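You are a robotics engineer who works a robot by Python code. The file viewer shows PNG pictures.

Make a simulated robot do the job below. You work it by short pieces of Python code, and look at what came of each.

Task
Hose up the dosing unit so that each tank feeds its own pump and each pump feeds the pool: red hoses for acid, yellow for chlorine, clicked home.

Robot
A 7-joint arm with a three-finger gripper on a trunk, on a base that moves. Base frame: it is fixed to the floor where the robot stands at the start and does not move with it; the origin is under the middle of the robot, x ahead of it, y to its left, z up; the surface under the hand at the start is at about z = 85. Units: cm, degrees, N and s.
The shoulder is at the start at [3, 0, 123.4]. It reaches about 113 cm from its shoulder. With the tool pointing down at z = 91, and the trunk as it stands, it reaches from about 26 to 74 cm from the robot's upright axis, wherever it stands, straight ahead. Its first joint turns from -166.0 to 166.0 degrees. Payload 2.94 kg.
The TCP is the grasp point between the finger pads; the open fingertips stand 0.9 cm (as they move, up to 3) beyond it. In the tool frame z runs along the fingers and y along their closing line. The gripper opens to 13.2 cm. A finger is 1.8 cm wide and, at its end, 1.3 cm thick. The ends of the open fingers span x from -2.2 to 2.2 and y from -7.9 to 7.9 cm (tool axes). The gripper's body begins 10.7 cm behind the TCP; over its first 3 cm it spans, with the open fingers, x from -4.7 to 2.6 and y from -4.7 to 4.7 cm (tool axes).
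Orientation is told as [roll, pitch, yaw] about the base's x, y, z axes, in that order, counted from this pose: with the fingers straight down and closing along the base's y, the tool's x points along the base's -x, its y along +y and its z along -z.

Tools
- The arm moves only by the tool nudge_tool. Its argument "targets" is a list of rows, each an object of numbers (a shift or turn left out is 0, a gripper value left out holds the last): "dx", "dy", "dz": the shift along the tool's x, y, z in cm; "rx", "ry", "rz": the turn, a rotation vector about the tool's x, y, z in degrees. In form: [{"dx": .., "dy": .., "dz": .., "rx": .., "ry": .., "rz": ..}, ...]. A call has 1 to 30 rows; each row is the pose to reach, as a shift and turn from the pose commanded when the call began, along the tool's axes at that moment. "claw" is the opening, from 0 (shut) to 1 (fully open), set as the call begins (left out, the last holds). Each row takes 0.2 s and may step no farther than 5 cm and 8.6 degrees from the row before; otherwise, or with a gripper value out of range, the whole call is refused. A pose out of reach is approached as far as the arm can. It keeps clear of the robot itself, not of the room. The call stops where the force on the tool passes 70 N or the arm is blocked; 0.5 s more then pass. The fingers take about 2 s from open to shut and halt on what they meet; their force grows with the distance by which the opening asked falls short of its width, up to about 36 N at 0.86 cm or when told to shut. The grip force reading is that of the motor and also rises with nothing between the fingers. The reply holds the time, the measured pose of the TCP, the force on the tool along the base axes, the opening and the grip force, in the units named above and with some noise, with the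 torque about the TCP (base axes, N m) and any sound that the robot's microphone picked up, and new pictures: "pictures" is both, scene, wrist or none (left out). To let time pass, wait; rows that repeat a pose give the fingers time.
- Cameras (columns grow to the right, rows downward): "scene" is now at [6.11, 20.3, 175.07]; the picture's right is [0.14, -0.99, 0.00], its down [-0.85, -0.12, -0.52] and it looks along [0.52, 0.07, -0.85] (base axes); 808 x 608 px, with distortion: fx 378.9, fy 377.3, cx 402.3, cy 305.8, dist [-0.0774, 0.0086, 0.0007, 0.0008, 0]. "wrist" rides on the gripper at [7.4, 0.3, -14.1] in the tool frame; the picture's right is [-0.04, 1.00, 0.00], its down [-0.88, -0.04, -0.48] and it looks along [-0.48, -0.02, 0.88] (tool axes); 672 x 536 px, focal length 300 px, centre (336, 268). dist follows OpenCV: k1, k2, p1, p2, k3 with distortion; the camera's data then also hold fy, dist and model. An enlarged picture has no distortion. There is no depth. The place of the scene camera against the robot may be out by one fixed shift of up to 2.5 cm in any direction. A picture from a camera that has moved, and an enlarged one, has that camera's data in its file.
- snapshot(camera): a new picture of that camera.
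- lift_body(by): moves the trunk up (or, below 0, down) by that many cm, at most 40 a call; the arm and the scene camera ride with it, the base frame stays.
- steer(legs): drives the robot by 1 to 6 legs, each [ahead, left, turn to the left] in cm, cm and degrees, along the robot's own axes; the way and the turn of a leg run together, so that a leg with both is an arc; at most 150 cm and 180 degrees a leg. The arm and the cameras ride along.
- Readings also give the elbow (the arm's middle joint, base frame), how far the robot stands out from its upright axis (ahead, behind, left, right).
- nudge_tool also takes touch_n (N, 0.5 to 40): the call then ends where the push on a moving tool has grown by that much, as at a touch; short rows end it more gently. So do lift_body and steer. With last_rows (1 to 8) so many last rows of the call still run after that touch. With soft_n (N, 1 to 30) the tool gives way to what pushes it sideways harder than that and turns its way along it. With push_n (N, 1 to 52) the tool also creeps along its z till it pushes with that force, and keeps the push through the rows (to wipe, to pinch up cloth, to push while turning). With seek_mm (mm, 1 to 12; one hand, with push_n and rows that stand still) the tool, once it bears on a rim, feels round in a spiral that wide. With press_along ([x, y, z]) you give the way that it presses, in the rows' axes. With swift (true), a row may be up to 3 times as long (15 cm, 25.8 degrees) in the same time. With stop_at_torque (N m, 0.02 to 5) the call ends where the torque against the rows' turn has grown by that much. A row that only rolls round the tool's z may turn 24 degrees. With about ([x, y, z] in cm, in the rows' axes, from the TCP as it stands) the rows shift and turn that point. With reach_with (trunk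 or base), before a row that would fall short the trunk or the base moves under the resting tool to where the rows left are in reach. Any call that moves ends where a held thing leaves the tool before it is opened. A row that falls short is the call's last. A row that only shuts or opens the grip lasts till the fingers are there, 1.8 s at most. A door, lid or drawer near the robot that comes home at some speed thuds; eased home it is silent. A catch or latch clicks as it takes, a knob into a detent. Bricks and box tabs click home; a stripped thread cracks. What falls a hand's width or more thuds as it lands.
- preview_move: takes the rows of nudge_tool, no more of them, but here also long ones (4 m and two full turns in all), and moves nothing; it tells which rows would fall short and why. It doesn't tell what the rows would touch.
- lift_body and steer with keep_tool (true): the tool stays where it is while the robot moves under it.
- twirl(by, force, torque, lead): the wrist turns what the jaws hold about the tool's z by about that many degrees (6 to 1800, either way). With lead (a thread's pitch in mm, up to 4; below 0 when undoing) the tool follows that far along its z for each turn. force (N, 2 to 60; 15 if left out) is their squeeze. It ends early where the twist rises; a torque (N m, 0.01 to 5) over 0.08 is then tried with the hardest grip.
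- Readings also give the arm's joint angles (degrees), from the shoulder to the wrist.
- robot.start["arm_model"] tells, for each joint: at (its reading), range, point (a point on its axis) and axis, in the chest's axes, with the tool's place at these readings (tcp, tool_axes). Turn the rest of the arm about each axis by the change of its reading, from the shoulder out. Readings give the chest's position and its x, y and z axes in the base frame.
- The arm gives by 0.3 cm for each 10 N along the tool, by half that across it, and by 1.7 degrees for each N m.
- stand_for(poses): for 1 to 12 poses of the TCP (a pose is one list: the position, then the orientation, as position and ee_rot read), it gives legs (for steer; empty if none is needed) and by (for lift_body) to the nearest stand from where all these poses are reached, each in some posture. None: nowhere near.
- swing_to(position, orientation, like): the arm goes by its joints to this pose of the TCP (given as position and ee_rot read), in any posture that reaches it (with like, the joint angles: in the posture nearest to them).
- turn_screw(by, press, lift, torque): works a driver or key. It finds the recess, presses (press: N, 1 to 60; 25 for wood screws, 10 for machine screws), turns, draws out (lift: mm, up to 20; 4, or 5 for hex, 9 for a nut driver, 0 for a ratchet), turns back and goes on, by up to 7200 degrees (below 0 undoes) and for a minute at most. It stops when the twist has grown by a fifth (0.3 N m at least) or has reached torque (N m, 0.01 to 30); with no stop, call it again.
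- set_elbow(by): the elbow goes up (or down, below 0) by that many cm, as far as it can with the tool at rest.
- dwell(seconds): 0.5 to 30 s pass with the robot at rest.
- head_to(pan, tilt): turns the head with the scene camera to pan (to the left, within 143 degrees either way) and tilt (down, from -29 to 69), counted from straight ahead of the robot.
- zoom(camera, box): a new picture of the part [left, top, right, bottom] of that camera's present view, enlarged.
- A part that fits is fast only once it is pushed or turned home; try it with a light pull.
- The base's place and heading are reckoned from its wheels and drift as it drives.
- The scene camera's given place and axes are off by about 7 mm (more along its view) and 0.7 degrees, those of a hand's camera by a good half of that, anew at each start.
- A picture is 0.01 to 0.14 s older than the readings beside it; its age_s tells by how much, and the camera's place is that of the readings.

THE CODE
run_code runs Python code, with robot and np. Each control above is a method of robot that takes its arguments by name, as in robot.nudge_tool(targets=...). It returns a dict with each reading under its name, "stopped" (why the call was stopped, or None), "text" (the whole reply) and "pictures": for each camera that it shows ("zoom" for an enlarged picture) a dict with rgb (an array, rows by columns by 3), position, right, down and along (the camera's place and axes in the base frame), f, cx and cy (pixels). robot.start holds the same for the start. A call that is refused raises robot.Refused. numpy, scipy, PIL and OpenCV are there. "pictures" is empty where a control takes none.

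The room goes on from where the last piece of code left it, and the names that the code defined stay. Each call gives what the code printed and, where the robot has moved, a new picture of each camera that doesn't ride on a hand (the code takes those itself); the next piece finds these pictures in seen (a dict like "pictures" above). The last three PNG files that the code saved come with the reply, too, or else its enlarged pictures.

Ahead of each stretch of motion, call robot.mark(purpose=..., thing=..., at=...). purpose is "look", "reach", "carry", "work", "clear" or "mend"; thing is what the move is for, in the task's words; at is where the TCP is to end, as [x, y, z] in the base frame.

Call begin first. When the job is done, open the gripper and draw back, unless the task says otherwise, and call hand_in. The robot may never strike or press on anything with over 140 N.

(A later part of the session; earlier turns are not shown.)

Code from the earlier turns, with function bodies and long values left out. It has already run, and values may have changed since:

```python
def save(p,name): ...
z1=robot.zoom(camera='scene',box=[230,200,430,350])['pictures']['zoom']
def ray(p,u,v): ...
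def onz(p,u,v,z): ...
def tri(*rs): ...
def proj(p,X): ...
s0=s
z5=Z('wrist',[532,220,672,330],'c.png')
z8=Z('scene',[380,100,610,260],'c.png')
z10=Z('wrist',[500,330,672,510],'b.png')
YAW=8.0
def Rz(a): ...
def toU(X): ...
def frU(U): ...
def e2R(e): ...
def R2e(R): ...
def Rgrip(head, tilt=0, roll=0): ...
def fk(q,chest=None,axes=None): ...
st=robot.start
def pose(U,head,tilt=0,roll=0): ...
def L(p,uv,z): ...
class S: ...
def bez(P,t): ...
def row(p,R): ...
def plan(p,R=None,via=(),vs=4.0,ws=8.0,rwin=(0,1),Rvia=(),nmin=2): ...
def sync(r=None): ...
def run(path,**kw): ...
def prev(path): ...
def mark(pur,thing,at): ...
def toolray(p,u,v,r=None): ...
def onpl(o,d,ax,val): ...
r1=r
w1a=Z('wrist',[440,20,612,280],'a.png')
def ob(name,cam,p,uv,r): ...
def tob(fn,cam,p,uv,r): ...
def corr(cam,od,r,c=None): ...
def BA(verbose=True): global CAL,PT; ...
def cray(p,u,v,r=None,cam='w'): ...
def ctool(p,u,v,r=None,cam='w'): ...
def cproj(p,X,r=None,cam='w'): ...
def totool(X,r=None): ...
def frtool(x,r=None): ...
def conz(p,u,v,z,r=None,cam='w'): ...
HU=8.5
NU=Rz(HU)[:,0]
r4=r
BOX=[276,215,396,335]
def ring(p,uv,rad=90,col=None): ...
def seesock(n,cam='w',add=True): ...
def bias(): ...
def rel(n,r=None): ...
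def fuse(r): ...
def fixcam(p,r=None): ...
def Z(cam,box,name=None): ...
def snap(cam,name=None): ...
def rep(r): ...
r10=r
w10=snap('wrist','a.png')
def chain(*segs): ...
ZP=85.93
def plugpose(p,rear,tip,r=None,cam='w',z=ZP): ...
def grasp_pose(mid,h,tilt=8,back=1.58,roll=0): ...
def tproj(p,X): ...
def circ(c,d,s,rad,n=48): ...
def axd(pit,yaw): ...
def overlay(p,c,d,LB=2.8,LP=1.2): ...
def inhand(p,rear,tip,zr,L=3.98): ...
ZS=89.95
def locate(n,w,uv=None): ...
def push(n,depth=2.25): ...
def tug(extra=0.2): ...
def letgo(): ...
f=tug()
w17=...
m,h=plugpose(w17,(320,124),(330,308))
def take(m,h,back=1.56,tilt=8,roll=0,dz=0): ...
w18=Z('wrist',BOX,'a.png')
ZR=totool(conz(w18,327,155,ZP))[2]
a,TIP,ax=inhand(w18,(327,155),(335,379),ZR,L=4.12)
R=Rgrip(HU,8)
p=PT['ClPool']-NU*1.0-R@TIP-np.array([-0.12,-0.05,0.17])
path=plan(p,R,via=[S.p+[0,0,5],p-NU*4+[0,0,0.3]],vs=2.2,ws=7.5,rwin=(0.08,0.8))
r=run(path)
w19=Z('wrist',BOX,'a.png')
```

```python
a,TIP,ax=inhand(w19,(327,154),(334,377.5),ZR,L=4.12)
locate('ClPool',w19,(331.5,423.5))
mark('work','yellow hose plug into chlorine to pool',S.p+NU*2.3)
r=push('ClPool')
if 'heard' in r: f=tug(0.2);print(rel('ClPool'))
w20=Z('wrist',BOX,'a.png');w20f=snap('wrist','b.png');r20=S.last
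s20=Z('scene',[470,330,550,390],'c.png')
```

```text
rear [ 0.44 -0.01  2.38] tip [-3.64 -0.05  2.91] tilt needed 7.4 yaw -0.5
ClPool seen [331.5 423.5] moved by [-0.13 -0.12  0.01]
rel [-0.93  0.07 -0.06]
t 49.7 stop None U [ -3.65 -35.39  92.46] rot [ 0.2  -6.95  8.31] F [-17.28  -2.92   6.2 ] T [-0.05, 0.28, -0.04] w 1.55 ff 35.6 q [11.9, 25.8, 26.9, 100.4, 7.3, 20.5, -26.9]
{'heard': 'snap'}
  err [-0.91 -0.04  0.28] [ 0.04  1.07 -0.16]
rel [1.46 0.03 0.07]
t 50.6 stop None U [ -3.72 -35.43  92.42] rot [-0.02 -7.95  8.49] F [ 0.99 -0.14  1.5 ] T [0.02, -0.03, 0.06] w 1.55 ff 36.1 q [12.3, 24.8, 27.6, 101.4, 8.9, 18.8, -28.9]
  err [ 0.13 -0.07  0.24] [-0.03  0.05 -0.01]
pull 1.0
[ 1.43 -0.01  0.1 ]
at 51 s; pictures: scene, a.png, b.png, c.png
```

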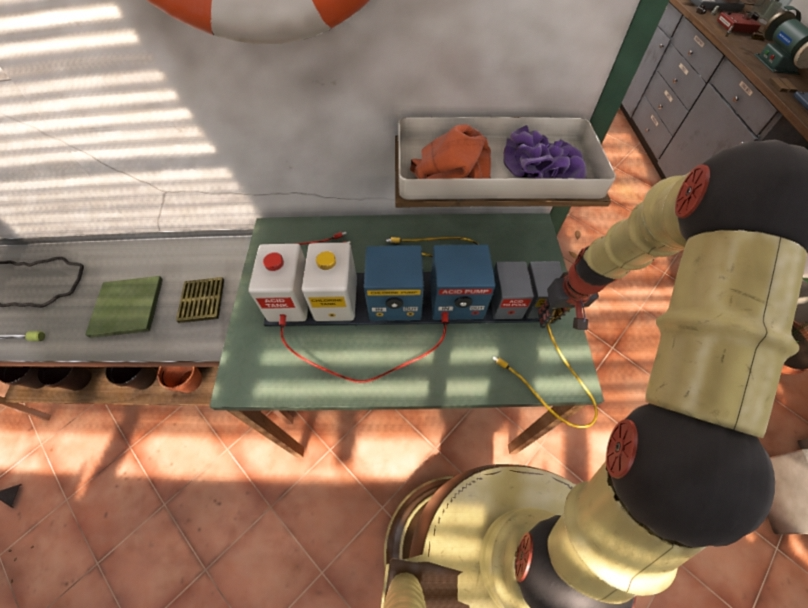

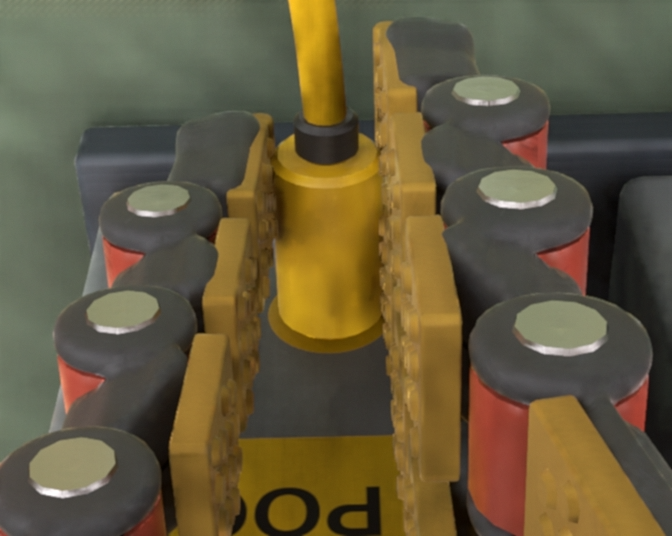

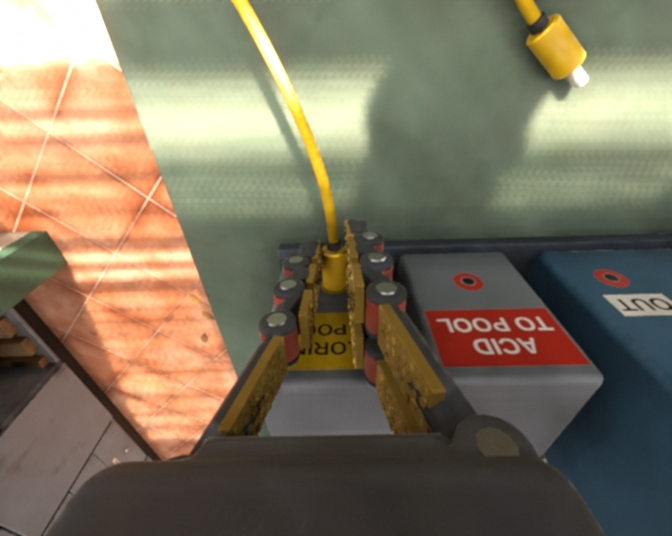

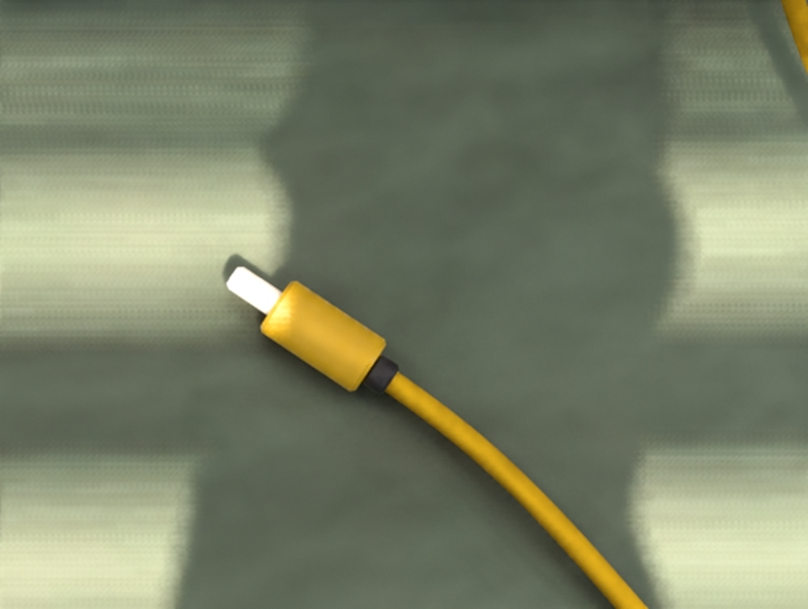

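```python
r=run([(S.p-NU*0.14,S.R)]*2);f=np.array(r['contact_force'])@NU;print(f,rel('ClPool'))
def letgo(): return run([(S.p+NU*0.15,S.R)],claw=0.23)
if f>2 and rel('ClPool')[0]>1.3:
    mark('clear','yellow hose plug at chlorine to pool',S.p+[0,0,4]);letgo()
    m,h=plugpose(s20,(370,365),(233,275),r20,'s')
    g,R=grasp_pose(m,h);p=g-R[:,2]*5
    mark('reach','free plug of the front yellow hose',g)
    path=plan(p,R,via=[S.p+[0,0,5]-NU*0.8,p+[0,0,3]],vs=3,ws=7.5,rwin=(0.2,0.95));print(len(path))
    r=run(path);r21=r
    w21=Z('wrist',[256,190,416,318],'a.png')
```

```text
t 51.1 stop None U [ -3.73 -35.53  92.44] rot [-0.03 -8.19  8.54] F [ 5.4   1.06 -1.1 ] T [0.02, -0.1, 0.06] w 1.55 ff 36.0 q [12.3, 24.5, 27.8, 101.6, 9.5, 18.4, -29.6]
  err [ 0.26 -0.17  0.26] [-0.01 -0.19  0.03]
5.408939429515267 [ 1.44 -0.11  0.13]
t 52.2 stop None U [ -3.97 -35.52  92.29] rot [ 0.02 -8.16  8.5 ] F [0.01 0.81 0.  ] T [0.03, -0.01, -0.04] w 3.06 ff 0.0 q [12.3, 24.5, 27.9, 101.6, 9.3, 18.4, -29.5]
  err [-0.13 -0.16  0.11] [ 0.05 -0.15  0.  ]
rear [-14.52 -24.18  85.93] tip [-12.02 -21.03  85.93] L 4.02 head(base) 59.7
10
t 54.6 stop None U [-14.94 -24.58  93.41] rot [ 0.11 -8.08 59.51] F [ 0.21  0.07 -0.8 ] T [-0.01, -0.01, 0.0] w 3.01 ff 0.1 q [6.5, 8.8, 38.8, 113.6, 26.2, 17.1, -91.0]
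  err [-0.05  0.07  0.17] [ 0.12  0.06 -0.13]
at 55 s; pictures: scene, a.png
```

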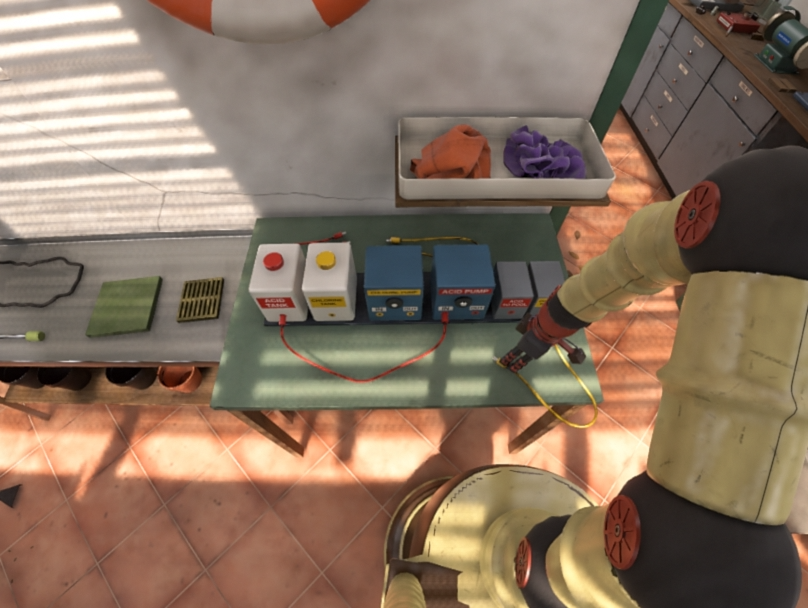

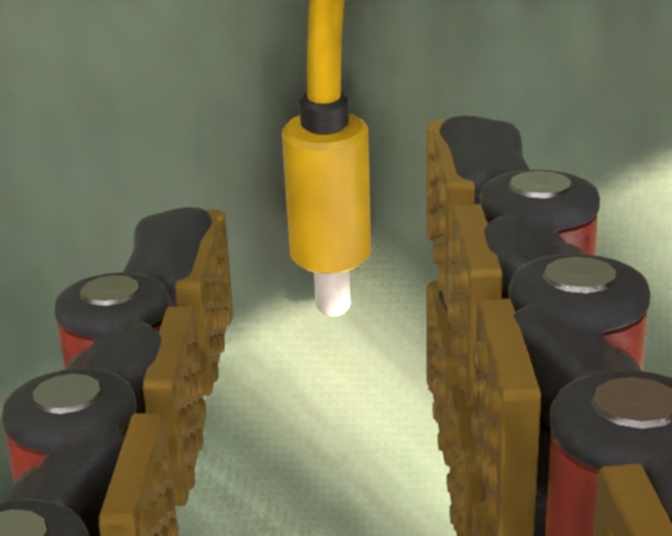

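```python
m,h=plugpose(w21,(325.5,127),(333.5,308.5))
r=take(m,h);r22=r
w22=Z('wrist',BOX,'a.png')
X,e=tri(cray(w1a,374,370,r1),cray(r4['pictures']['wrist'],596,390,r4),cray(w10,527,317,r10));print('boss',toU(X),e)
def onu(od,u):
    o,d=od;return onpl(toU(o),Rz(YAW).T@d,0,u)
for u in (-2.2,-2.5): print([onu(cray(w1a,*uv,r1),u) for uv in [(420,255),(392,473),(329,390),(462,340)]])
print([onu(cray(w1a,*uv,r1),-1.35) for uv in [(508,350)]])
# finger outer faces in the tool frame
print([onpl(*ctool(w22,*uv),0,2.2) for uv in [(550,105),(591,208),(652,350)]])
```

```text
rear [-14.58 -24.25  85.93] tip [-12.05 -21.05  85.93] L 4.08 head(base) 59.7
t 56.1 stop None U [-14.47 -24.22  88.28] rot [ 0.24 -8.05 59.38] F [-0.61  0.69 -0.8 ] T [0.02, 0.02, -0.03] w 3.01 ff 0.0 q [5.9, 12.1, 46.0, 107.1, 33.4, 13.5, -97.8]
  err [-0.03 -0.01  0.16] [ 0.17  0.18 -0.25]
t 57.5 stop None U [-14.46 -24.19  88.3 ] rot [ 0.23 -8.03 59.38] F [ 0.63 -1.3   0.4 ] T [0.07, -0.02, -0.01] w 1.56 ff 36.0 q [5.8, 12.1, 45.9, 107.2, 33.3, 13.5, -97.6]
{'mean force': [-0.02, -0.12, -0.07]}
  err [-0.02  0.02  0.19] [ 0.14  0.18 -0.26]
boss [-2.33  3.98 96.21] [0.05, 0.03, 0.03]
[array([-2.2 ,  6.19, 96.  ]), array([-2.2 ,  2.42, 97.64]), array([-2.2 ,  2.8 , 94.59]), array([-2.2 ,  5.27, 97.88])]
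[array([-2.5 ,  6.3 , 96.44]), array([-2.5 ,  2.68, 98.02]), array([-2.5 ,  3.04, 95.09]), array([-2.5 ,  5.42, 98.26])]
[array([-1.35,  5.08, 97.91])]
[array([ 2.2 ,  2.64, -0.29]), array([ 2.2 ,  2.69, -2.92]), array([ 2.2 ,  2.76, -5.46])]
at 58 s; pictures: scene, a.png
```

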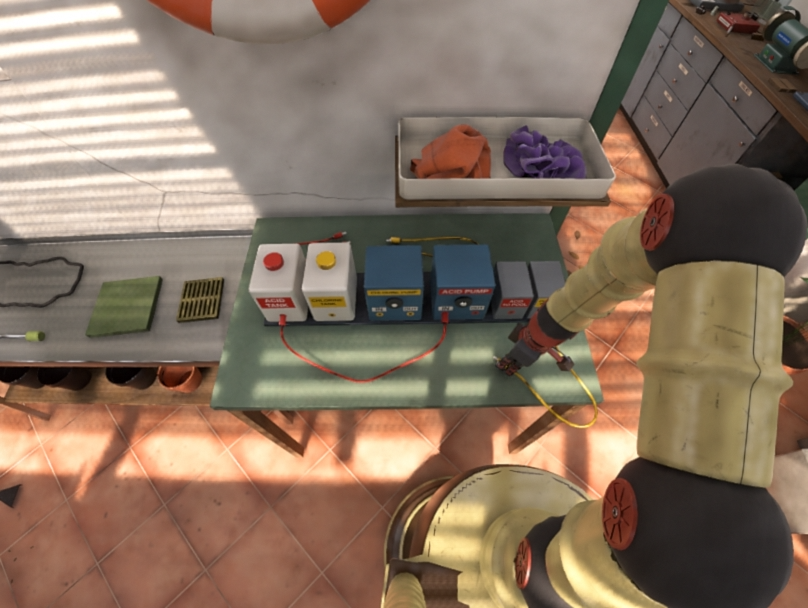

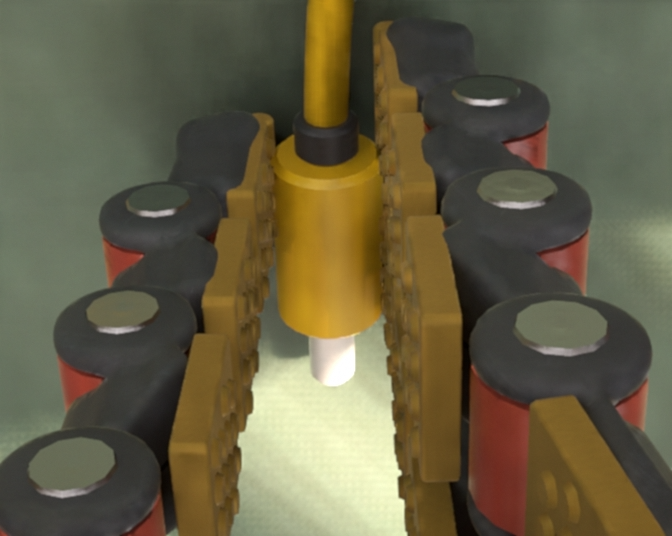

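```python
ZR=totool(conz(w22,326,156,ZP))[2]
a,TIP,ax=inhand(w22,(326,156),(332.5,375),ZR,L=4.1)
R=Rgrip(HU,9,13)
p=PT['ClOut']-NU*1.0-R@TIP-np.array([-0.12,-0.05,0.17])
mark('carry','yellow hose plug to chlorine pump OUT',p+NU*2.4)
path=plan(p,R,via=[S.p+[0,0,11],frU([-9,-12,98]),p-NU*1.5+[0,0,4]],vs=2.8,ws=7,rwin=(0.1,0.8));print(len(path),[toU(x[0]) for x in path])
r=run(path);r23=r
w23f=snap('wrist','b.png');w23=Z('wrist',BOX,'a.png')
print(cproj(w23,PT['ClOut']),cproj(w23,frtool(TIP)),rel('ClOut'))
```

```text
rear [ 0.43 -0.02  2.34] tip [-3.62 -0.07  2.95] tilt needed 8.6 yaw -0.7
13 [array([-14.41, -24.15,  89.23]), array([-14.22, -23.7 ,  91.39]), array([-13.66, -22.32,  93.73]), array([-12.87, -20.22,  95.34]), array([-12.  , -17.75,  96.28]), array([-11.13, -15.15,  96.73]), array([-10.3 , -12.5 ,  96.82]), array([-9.51, -9.83, 96.65]), array([-8.76, -7.19, 96.22]), array([-8.03, -4.6 , 95.53]), array([-7.32, -2.27, 94.49]), array([-6.64, -0.71, 93.09]), array([-6.25, -0.43, 92.1 ])]
t 61.2 stop None U [-6.3  -0.38 92.26] rot [13.16 -8.73  6.6 ] F [-0.93 -0.17 -0.8 ] T [0.03, 0.0, 0.07] w 1.56 ff 35.8 q [-21.5, 20.7, 31.0, 107.1, 49.2, 13.9, -33.3]
  err [-0.06  0.04  0.16] [-0.    0.04  0.14]
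[329.24 419.12] [332.5 375. ] [-0.93  0.09 -0.01]
at 62 s; pictures: scene, b.png, a.png
```

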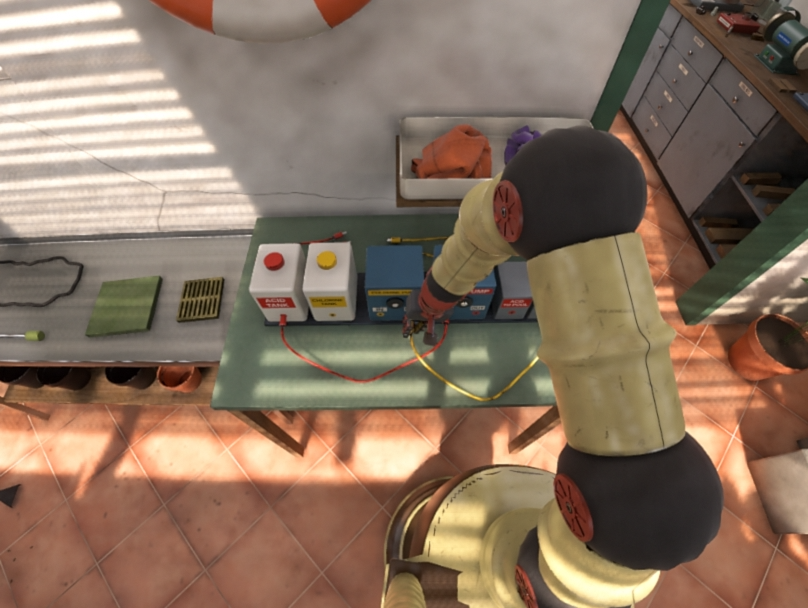

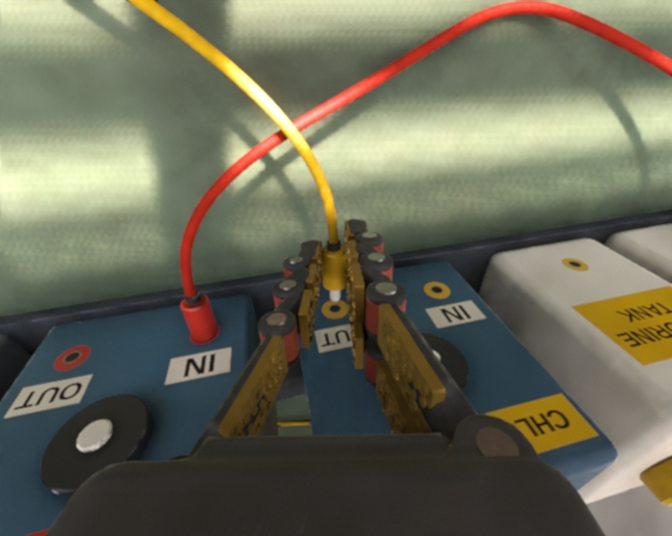

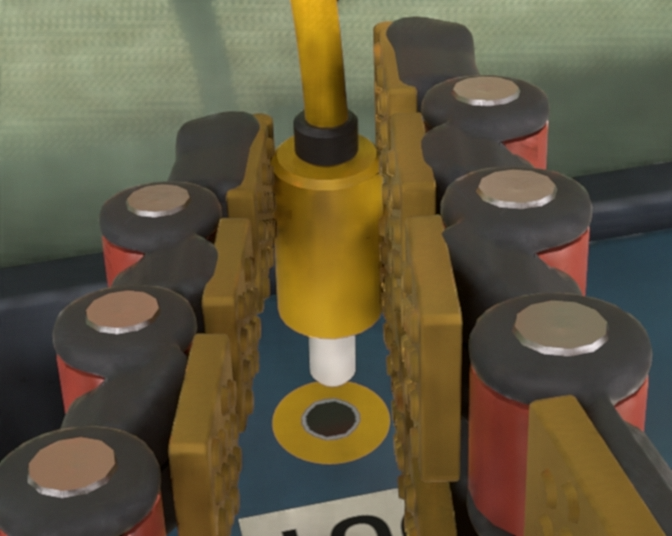

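```python
locate('ClOut',w23,(331,419))
mark('work','yellow hose plug into chlorine pump OUT',S.p+NU*2.3)
r=push('ClOut')
if 'heard' in r: f=tug(0.3);print(rel('ClOut'))
w24=Z('wrist',BOX,'a.png');r24=S.last
```

```text
ClOut seen [331 419] moved by [ 0.02  0.03 -0.02]
rel [-0.95  0.06  0.  ]
t 64.5 stop None U [-4.1  -0.46 92.27] rot [13.18 -7.87  7.01] F [-17.38   0.63   7.2 ] T [-0.01, 0.21, 0.19] w 1.56 ff 36.0 q [-20.6, 25.5, 26.1, 105.2, 42.5, 16.5, -27.6]
{'heard': 'snap'}
  err [-1.05 -0.01  0.17] [-0.09  0.89  0.55]
rel [ 1.22 -0.01 -0.05]
t 65.3 stop None U [-4.03 -0.42 92.16] rot [13.14 -9.08  6.59] F [ 7.62 -0.36 -0.2 ] T [-0.01, -0.09, 0.04] w 1.56 ff 36.1 q [-21.0, 23.0, 28.8, 105.5, 46.3, 14.6, -30.9]
  err [0.37 0.04 0.07] [ 0.02 -0.32  0.13]
pull 7.6
[ 1.34 -0.01 -0.06]
at 65 s; pictures: scene, a.png
```

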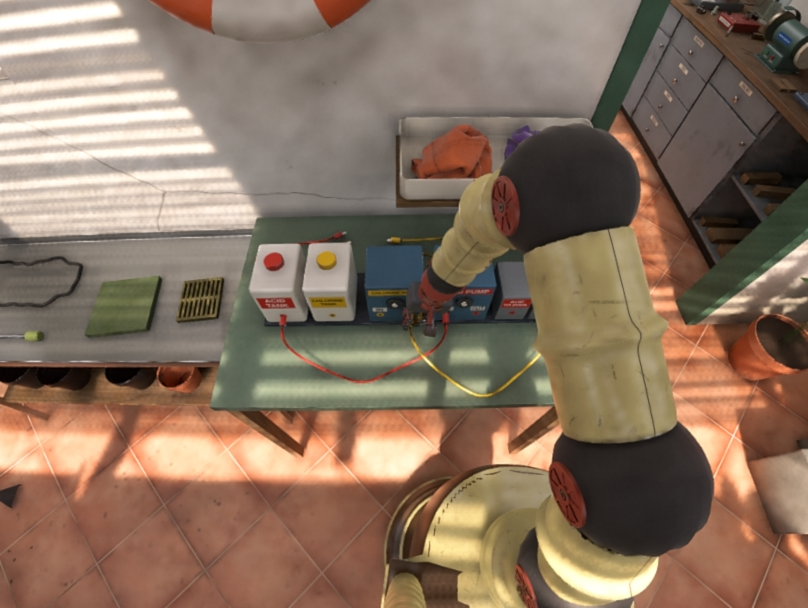

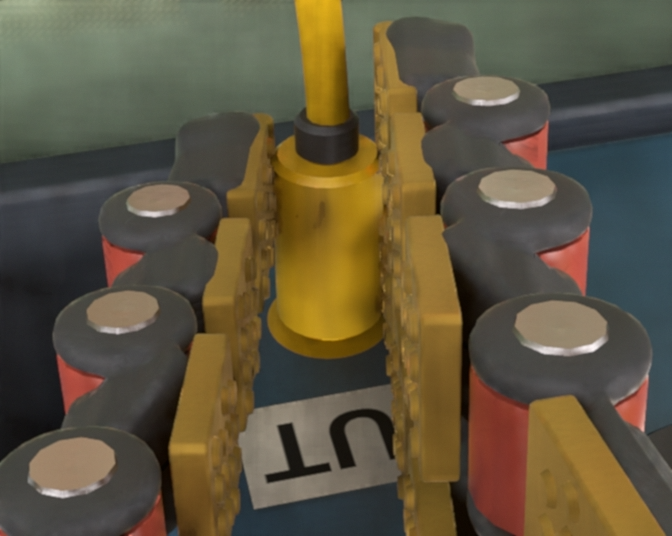

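```python
for n,a,b in [('shelf FL top',(55,391),(506,35)),('tray FL top',(72,305),(590,172)),('tray BL top',(68,98),(462,490))]:
    X,e=tri(cray(z8,*a,st,'s'),cray(z10,*b,st));print(n,toU(X),e)
mR,hR=plugpose(z5,(277,286),(177,328),st)
mY,hY=plugpose(z1,(689,165),(637,165),st,'s')
mark('clear','yellow hose plug at chlorine pump OUT',S.p+[0,0,4])
r=run([(S.p+NU*0.35,S.R)],claw=0.185)
g,R=grasp_pose(mR,hR);print(toU(g))
mark('reach','near plug of the rear red hose',g)
p=frU([-3,-4,114])
r=run(plan(p,R,via=[S.p-S.R[:,2]*9-NU*1.0,frU([-7,-3,110])],vs=3.5,ws=8,rwin=(0.25,1)))
r=robot.steer(legs=[[3.2,31,0]]);rep(r);print(r['text']);sync(r);r25=r
w25=snap('wrist','a.png');s25=snap('scene')
```

```text
shelf FL top [ 14.55   3.33 113.97] [0.08, 0.08]
tray FL top [ 15.88   2.11 119.78] [0.08, 0.08]
tray BL top [ 37.6    2.36 120.11] [0.14, 0.14]
rear [25.31 22.19 85.93] tip [26.88 18.18 85.93] L 4.31 head(base) -60.6
rear [27.46  2.72 85.93] tip [27.52  6.77 85.93] L 4.05 head(base) 97.2
t 66.5 stop None U [-4.25 -0.39 92.13] rot [13.01 -8.57  6.58] F [-0.67  0.3  -0.3 ] T [0.02, 0.0, 0.0] w 2.45 ff 0.1 q [-21.0, 23.9, 27.8, 105.7, 44.7, 15.1, -29.3]
  err [-0.21  0.07  0.04] [-0.17  0.18  0.1 ]
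[25.4  21.96 88.29]
t 69.5 stop None U [ -3.25  -3.99 114.01] rot [  0.1   -7.85 -60.93] F [-0.28 -0.57 -0.5 ] T [-0.03, -0.03, -0.04] w 2.45 ff 0.1 q [-26.1, 17.9, 4.9, 106.8, -10.3, 50.1, 93.6]
  err [-0.25  0.01  0.01] [ 0.19 -0.01 -0.29]
t 72.4 stop None U [  4.38  26.38 114.04] rot [ -0.02  -7.96 -60.93] F [ 0.61 -0.69  0.5 ] T [0.0, -0.02, 0.0] w 2.45 ff 0.0 q [-26.1, 18.0, 4.9, 106.7, -10.4, 50.2, 93.5]
time: 72.4
position: [57.09, 52.01, 114.07]
ee_rot: [-0.1, -7.9, -60.9]
contact_force: [0.7, -0.6, 0.5]
ft_torque: [0.0, -0.02, 0.0]
gripper_width: 2.45
finger_force: 0.0
joint angles: [-26.1, 18.0, 4.9, 106.7, -10.4, 50.2, 93.5]
elbow: [23.68, 39.56, 164.09]
trunk travel left (down, up): [-30.2, 23.8]
robot x, y, heading: [3.24, 31.15, 0.0]
stands out: [58.4, 27.0, 31.7, 27.0]
chest position: [3.68, 31.62, 123.58]
chest axes: [[1.0, -0.0032, -0.0042], [0.0032, 1.0, -0.0028], [0.0042, 0.0028, 1.0]]
head pan, tilt: [7.8, 58.5]
at 72 s; pictures: scene, a.png
```

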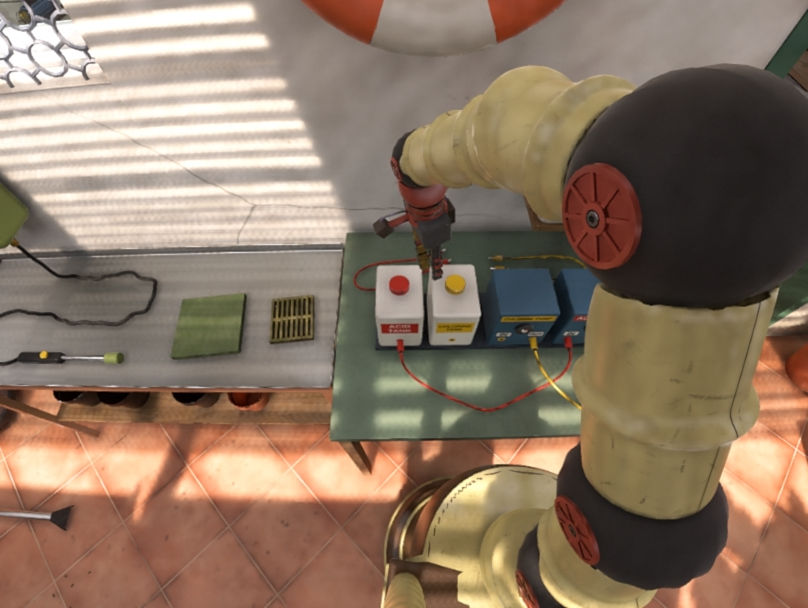

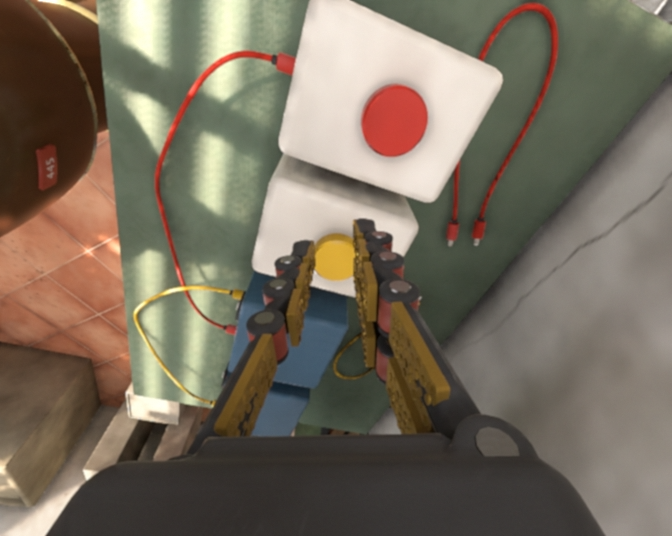

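```python
for n in ['ClTank','ClIn']:
    od=seesock(n,'s',add=False)
    if od is not None: print(n,Rz(YAW).T@(onpl(*od,2,ZS)-PT[n]))
w25z=Z('wrist',[410,185,530,281],'a.png')
s25z=Z('scene',[470,185,590,275],'b.png')
s25y=Z('scene',[340,240,460,330],'c.png')
g,R=grasp_pose(mR,hR);p=g-R[:,2]*5
path=plan(p,R,via=[frU([24,24,116])],vs=3.8);prev(path+[(g,R)])
```

```text
ClTank s pred [402.76 306.05] seen [406.63 302.22] [ 8.78 23.54]
ClTank [ 0.15 -0.18 -0.01]
ClIn s pred [404.86 305.32] seen [407.01 303.48] [ 8.36 23.97]
ClIn [ 0.06 -0.11 -0.01]
every row is in reach
at 72 s; pictures: scene, a.png, b.png, c.png
```

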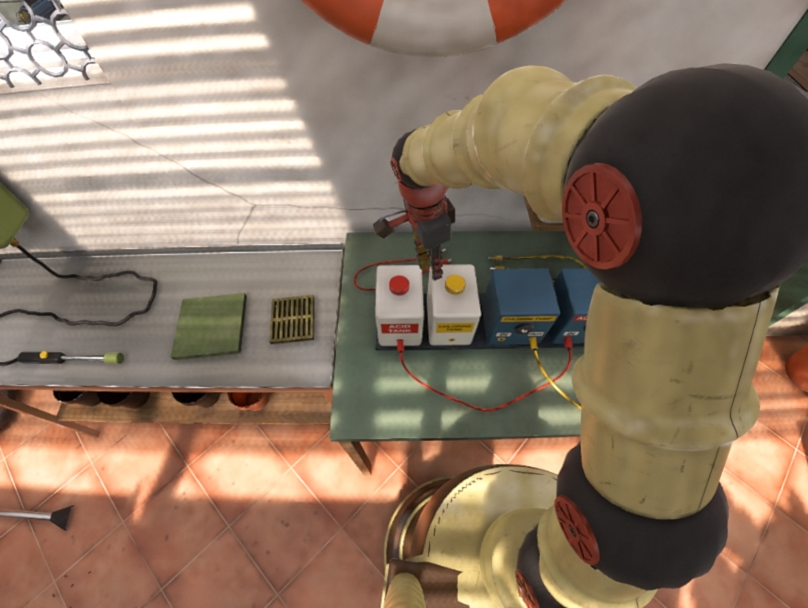

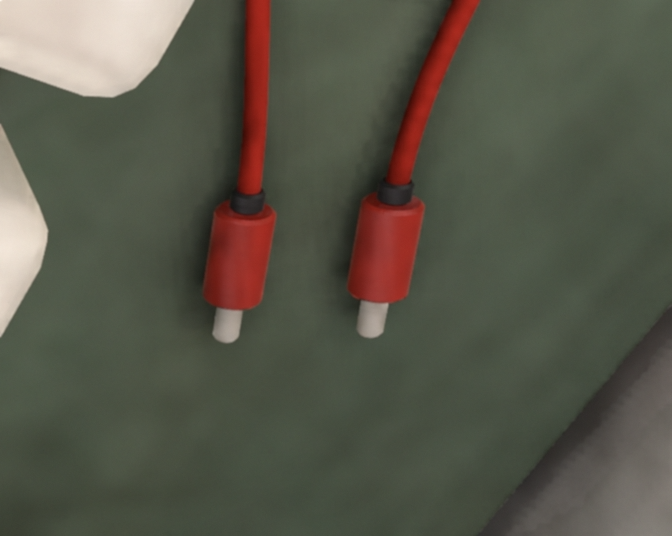

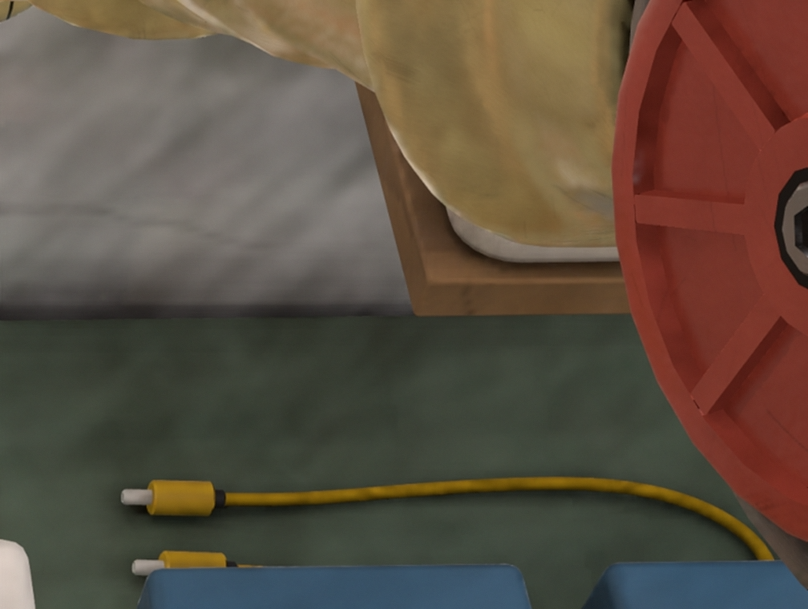

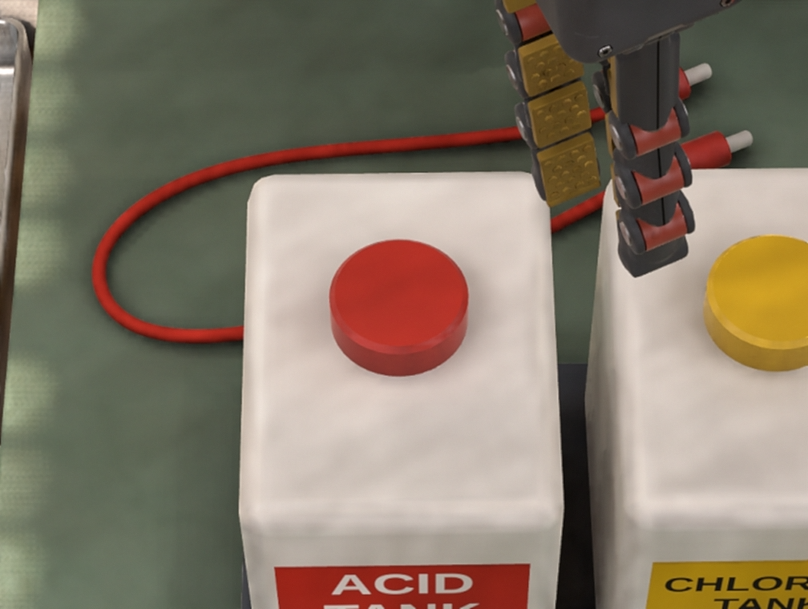

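```python
mR,hR=plugpose(w25z,(246,211),(226,337))
mY,hY=plugpose(s25z,(213,498),(123,497),r25,'s');mY2,hY2=plugpose(s25z,(226,569),(134,567),r25,'s')
X,e=tri(cray(z8,55,391,st,'s'),cray(z10,506,35,st),cray(s25z,426,283,r25,'s'));print('shelf',toU(X),e)
X,e=tri(cray(z8,55,407,st,'s'),cray(s25z,415,315,r25,'s'));print('shelf bottom',toU(X),e)
X,e=tri(cray(z1,181,241,st,'s'),cray(s25y,399,296,r25,'s'));print('cap',toU(X),e)
g,R=grasp_pose(mR,hR);p=g-R[:,2]*5
path=plan(p,R,via=[frU([24,24,116])],vs=3.8)
r=run(path,claw=0.23);r26=r
w26=Z('wrist',[256,190,416,318],'a.png');w26f=snap('wrist','b.png')
```

```text
rear [25.35 21.64 85.93] tip [27.03 17.92 85.93] L 4.08 head(base) -57.7
rear [27.51  2.5  85.93] tip [27.62  6.62 85.93] L 4.12 head(base) 96.4
rear [23.46  2.5  85.93] tip [23.63  6.63 85.93] L 4.13 head(base) 95.6
shelf [ 14.62   3.38 113.89] [0.08, 0.09, 0.04]
shelf bottom [ 14.53   3.37 112.41] [0.02, 0.02]
cap [  6.51  33.28 103.62] [0.07, 0.07]
t 75.1 stop None U [25.19 21.97 93.37] rot [ -0.16  -8.06 -57.71] F [ 0.01  0.1  -0.3 ] T [0.01, 0.01, 0.01] w 3.07 ff 0.2 q [-17.9, 53.3, 6.3, 72.3, -10.8, 46.4, 82.8]
  err [ 0.07 -0.19  0.13] [-0.14  0.1  -0.  ]
at 75 s; pictures: scene, a.png, b.png
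```

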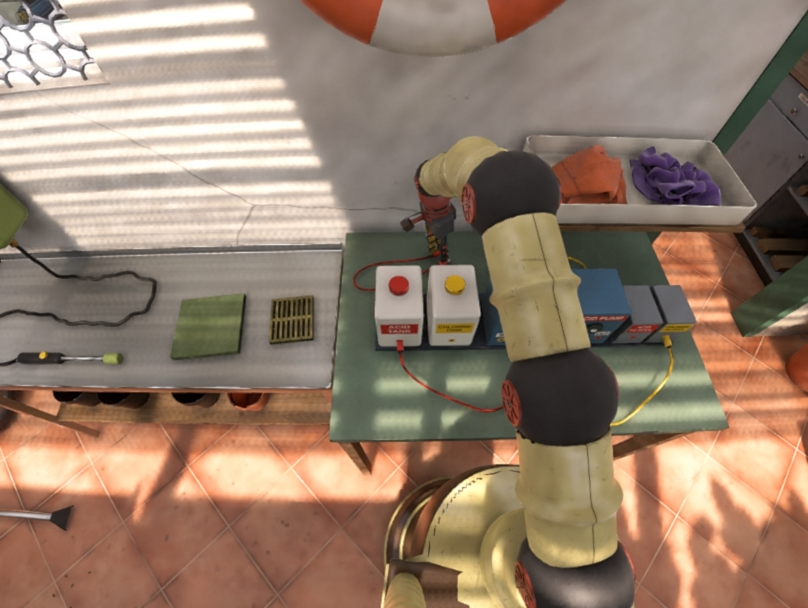

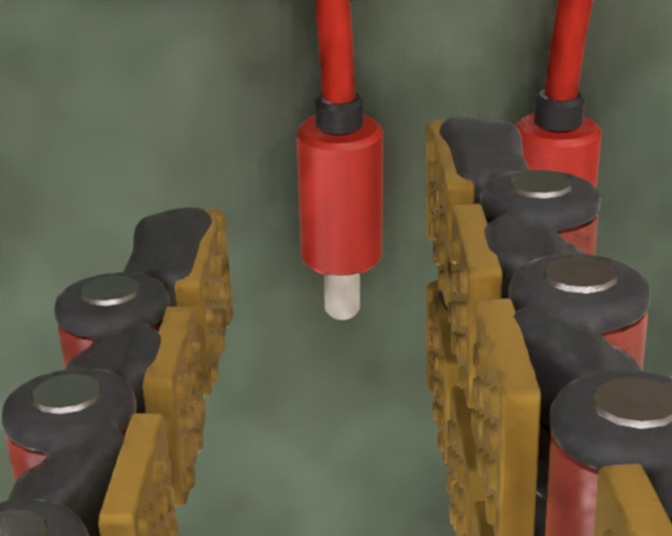

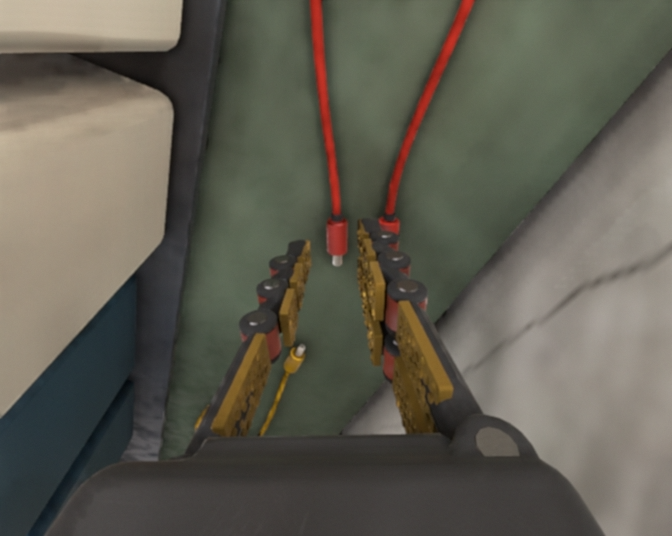

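```python
for a,b in [((213,32),(372,44)),((331,26),(496,44))]:
    X,e=tri(cray(s0,*a,st,'s'),cray(s25,*b,r25,'s'));print('ring',toU(X),e)
m,h=plugpose(w26,(340,127),(342,312))
r=take(m,h);r27=r
w27=Z('wrist',BOX,'a.png')
prev([(frU([22,22,130]),S.R),(frU([18,22,142]),S.R),(frU([12,22,150]),S.R),(frU([5,18,155]),S.R),(frU([-5,10,160]),Rgrip(HU,8))])
```

```text
ring [ 29.08  37.35 144.83] [0.05, 0.05]
ring [ 31.56  15.19 143.76] [0.01, 0.01]
rear [25.51 21.61 85.93] tip [27.14 17.79 85.93] L 4.16 head(base) -58.9
t 76.9 stop None U [25.61 21.63 88.21] rot [ -0.    -8.1  -58.99] F [-0.62 -0.11  3.2 ] T [0.07, 0.03, 0.04] w 3.03 ff 0.1 q [-17.6, 57.7, 7.4, 69.4, -11.4, 43.7, 84.6]
  err [0.09 0.   0.1 ] [-0.08 -0.05 -0.07]
t 78.6 stop None U [25.58 21.59 88.15] rot [ -0.04  -8.12 -58.86] F [0.32 0.86 0.9 ] T [0.01, -0.02, -0.04] w 1.55 ff 36.2 q [-17.6, 57.8, 7.4, 69.4, -11.4, 43.7, 84.5]
{'mean force': [0.11, 0.37, 1.32]}
  err [ 0.06 -0.03  0.03] [-0.12 -0.03  0.04]
every row is in reach
at 79 s; pictures: scene, a.png
```

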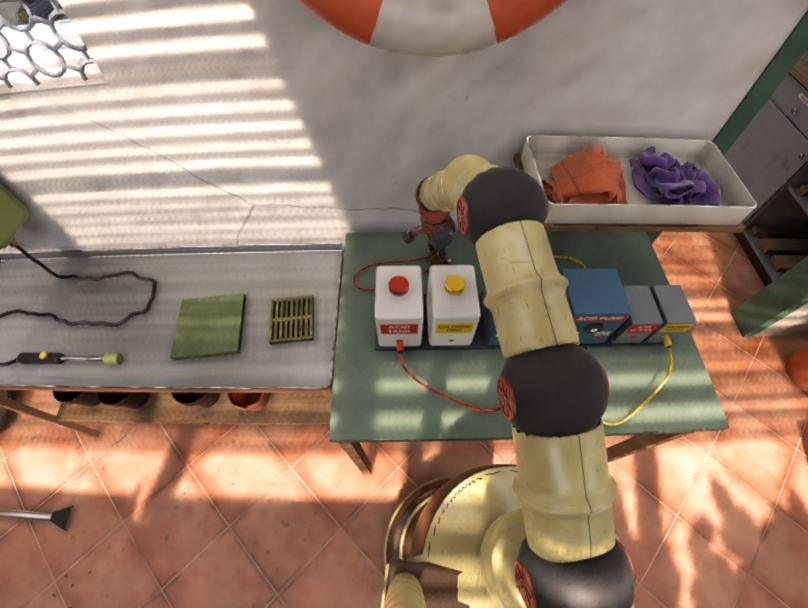

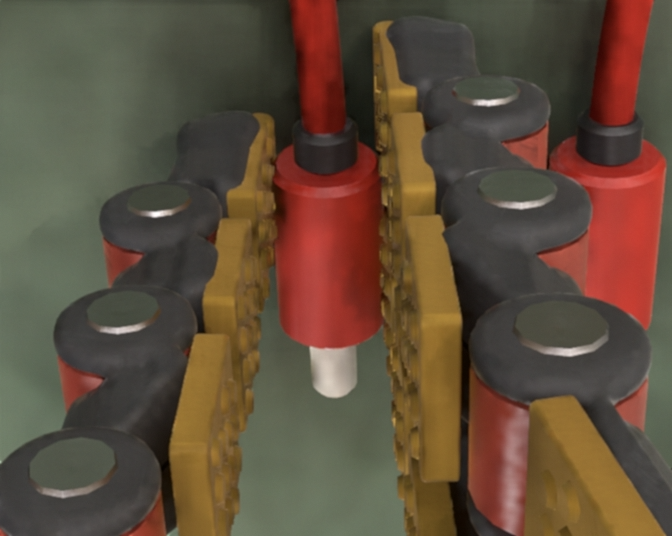

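```python
ZR=totool(conz(w27,326,165,ZP))[2]
a,TIP,ax=inhand(w27,(326,165),(334,388),ZR,L=4.12)
mark('carry','rear red hose over the unit to acid to pool',PT['AcPool']-NU*2.6+[0,0,2.3])
r=run(plan(frU([20.5,22,133]),S.R,via=[S.p+[0,0,25]],vs=3.2));r28=r
w28=snap('wrist','a.png');s28=snap('scene');s28z=Z('scene',[300,110,520,310],'b.png')
```

```text
rear [ 0.36 -0.02  2.19] tip [-3.72 -0.05  2.73] tilt needed 7.6 yaw -0.4
t 82.9 stop None U [ 20.49  22.01 133.16] rot [ -0.03  -8.15 -58.89] F [0.61 0.02 0.  ] T [-0.03, -0.02, -0.01] w 1.55 ff 35.8 q [-18.6, 32.9, -4.0, 66.7, -8.0, 82.3, 78.2]
  err [-0.01  0.01  0.16] [-0.15 -0.05  0.02]
at 83 s; pictures: scene, a.png, b.png
```

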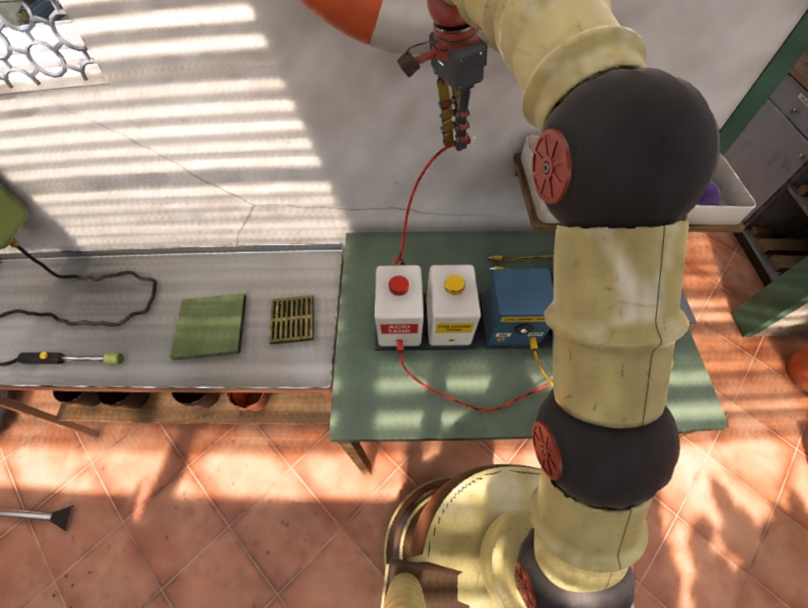

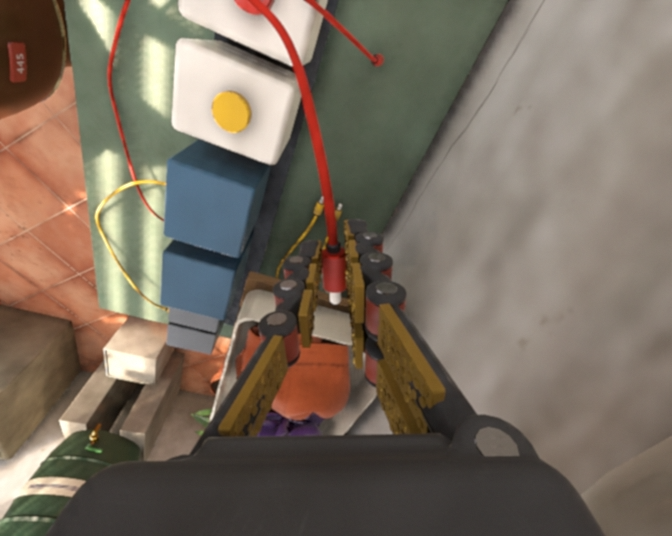

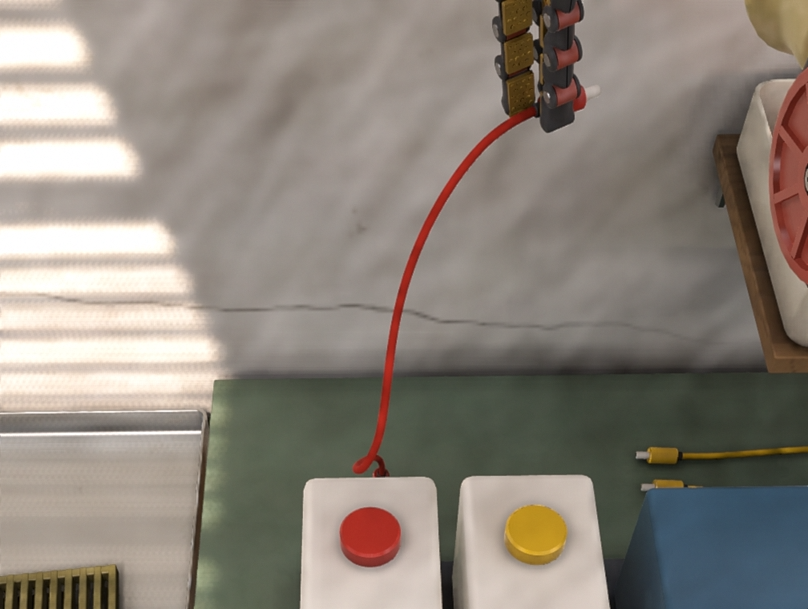

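```python
w28z=Z('wrist',[310,10,430,106],'a.png')
s28y=Z('scene',[365,235,435,288],'b.png')
s28x=Z('scene',[485,135,565,235],'c.png')
X,e=tri(cray(w28,377,60),cray(s28z,381,474,None,'s'));print(toU(X),e)
```

```text
[23.48 32.46 88.77] [0.03, 0.03]
at 83 s; pictures: a.png, b.png, c.png
```

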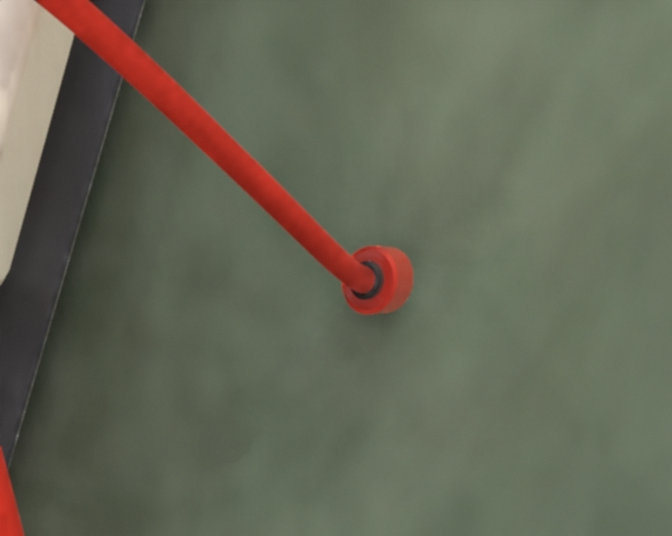

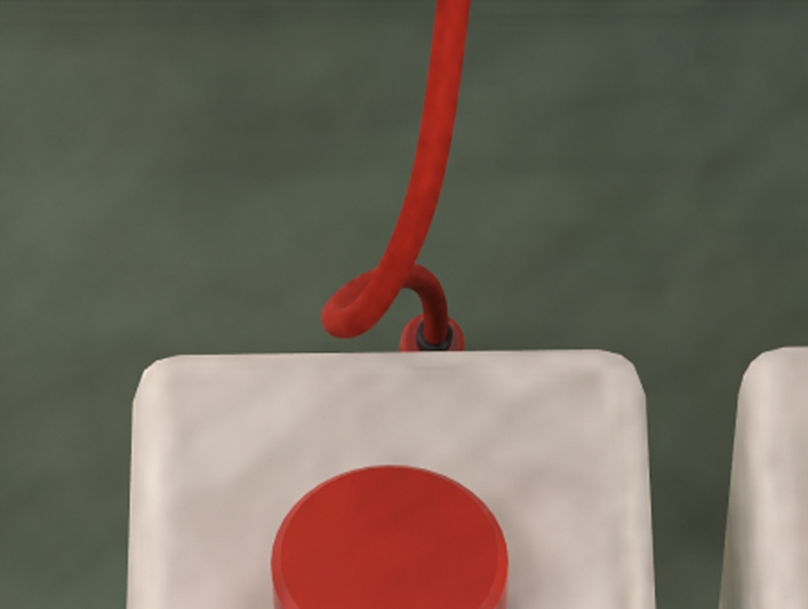

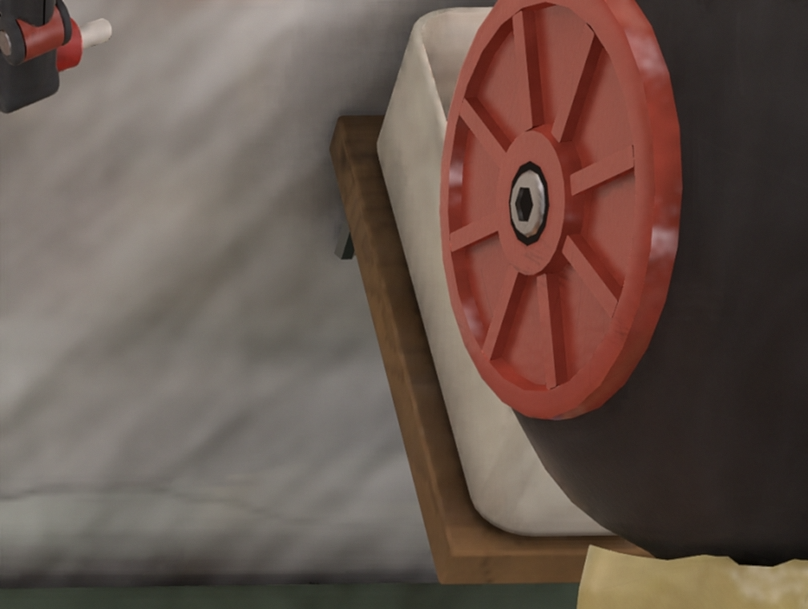

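```python
R=Rgrip(HU,8)
path=plan(frU([-2,-21,146]),R,via=[frU([19,22,162]),frU([16,22,162]),frU([-8,24,160]),frU([-5,-2,160]),frU([-2,-21,160])],vs=3.2,ws=6,rwin=(0.25,0.75))
print(len(path));print(np.array([toU(x[0]) for x in path]));prev(path)
```

```text
28
[[ 20.43  22.   134.26]
 [ 20.28  22.   136.78]
 [ 20.02  22.   139.93]
 [ 19.67  22.   143.07]
 [ 19.15  22.   146.19]
 [ 18.39  21.97 149.25]
 [ 17.23  21.88 152.19]
 [ 15.55  21.64 154.84]
 [ 13.41  21.13 156.91]
 [ 11.29  20.36 158.2 ]
 [  9.06  19.25 159.07]
 [  6.84  17.75 159.62]
 [  4.7   15.82 159.91]
 [  2.74  13.46 160.02]
 [  1.08  10.78 159.97]
 [ -0.25   7.92 159.82]
 [ -1.27   4.94 159.58]
 [ -2.02   1.89 159.25]
 [ -2.54  -1.2  158.84]
 [ -2.85  -4.3  158.32]
 [ -2.98  -7.39 157.68]
 [ -2.97 -10.44 156.85]
 [ -2.84 -13.41 155.78]
 [ -2.61 -16.2  154.33]
 [ -2.33 -18.63 152.34]
 [ -2.1  -20.32 149.7 ]
 [ -2.01 -20.93 147.26]
 [ -2.   -21.   146.  ]]
would fall short: row 8, 9 (row 8: joint 6 at its end (1 is at the shoulder); short by 1.1 cm and 0.0 degrees; another posture of the arm reaches the last pose; with reach_with the robot looks for a place from which the rows are in reach)
at 83 s; pictures: scene
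```

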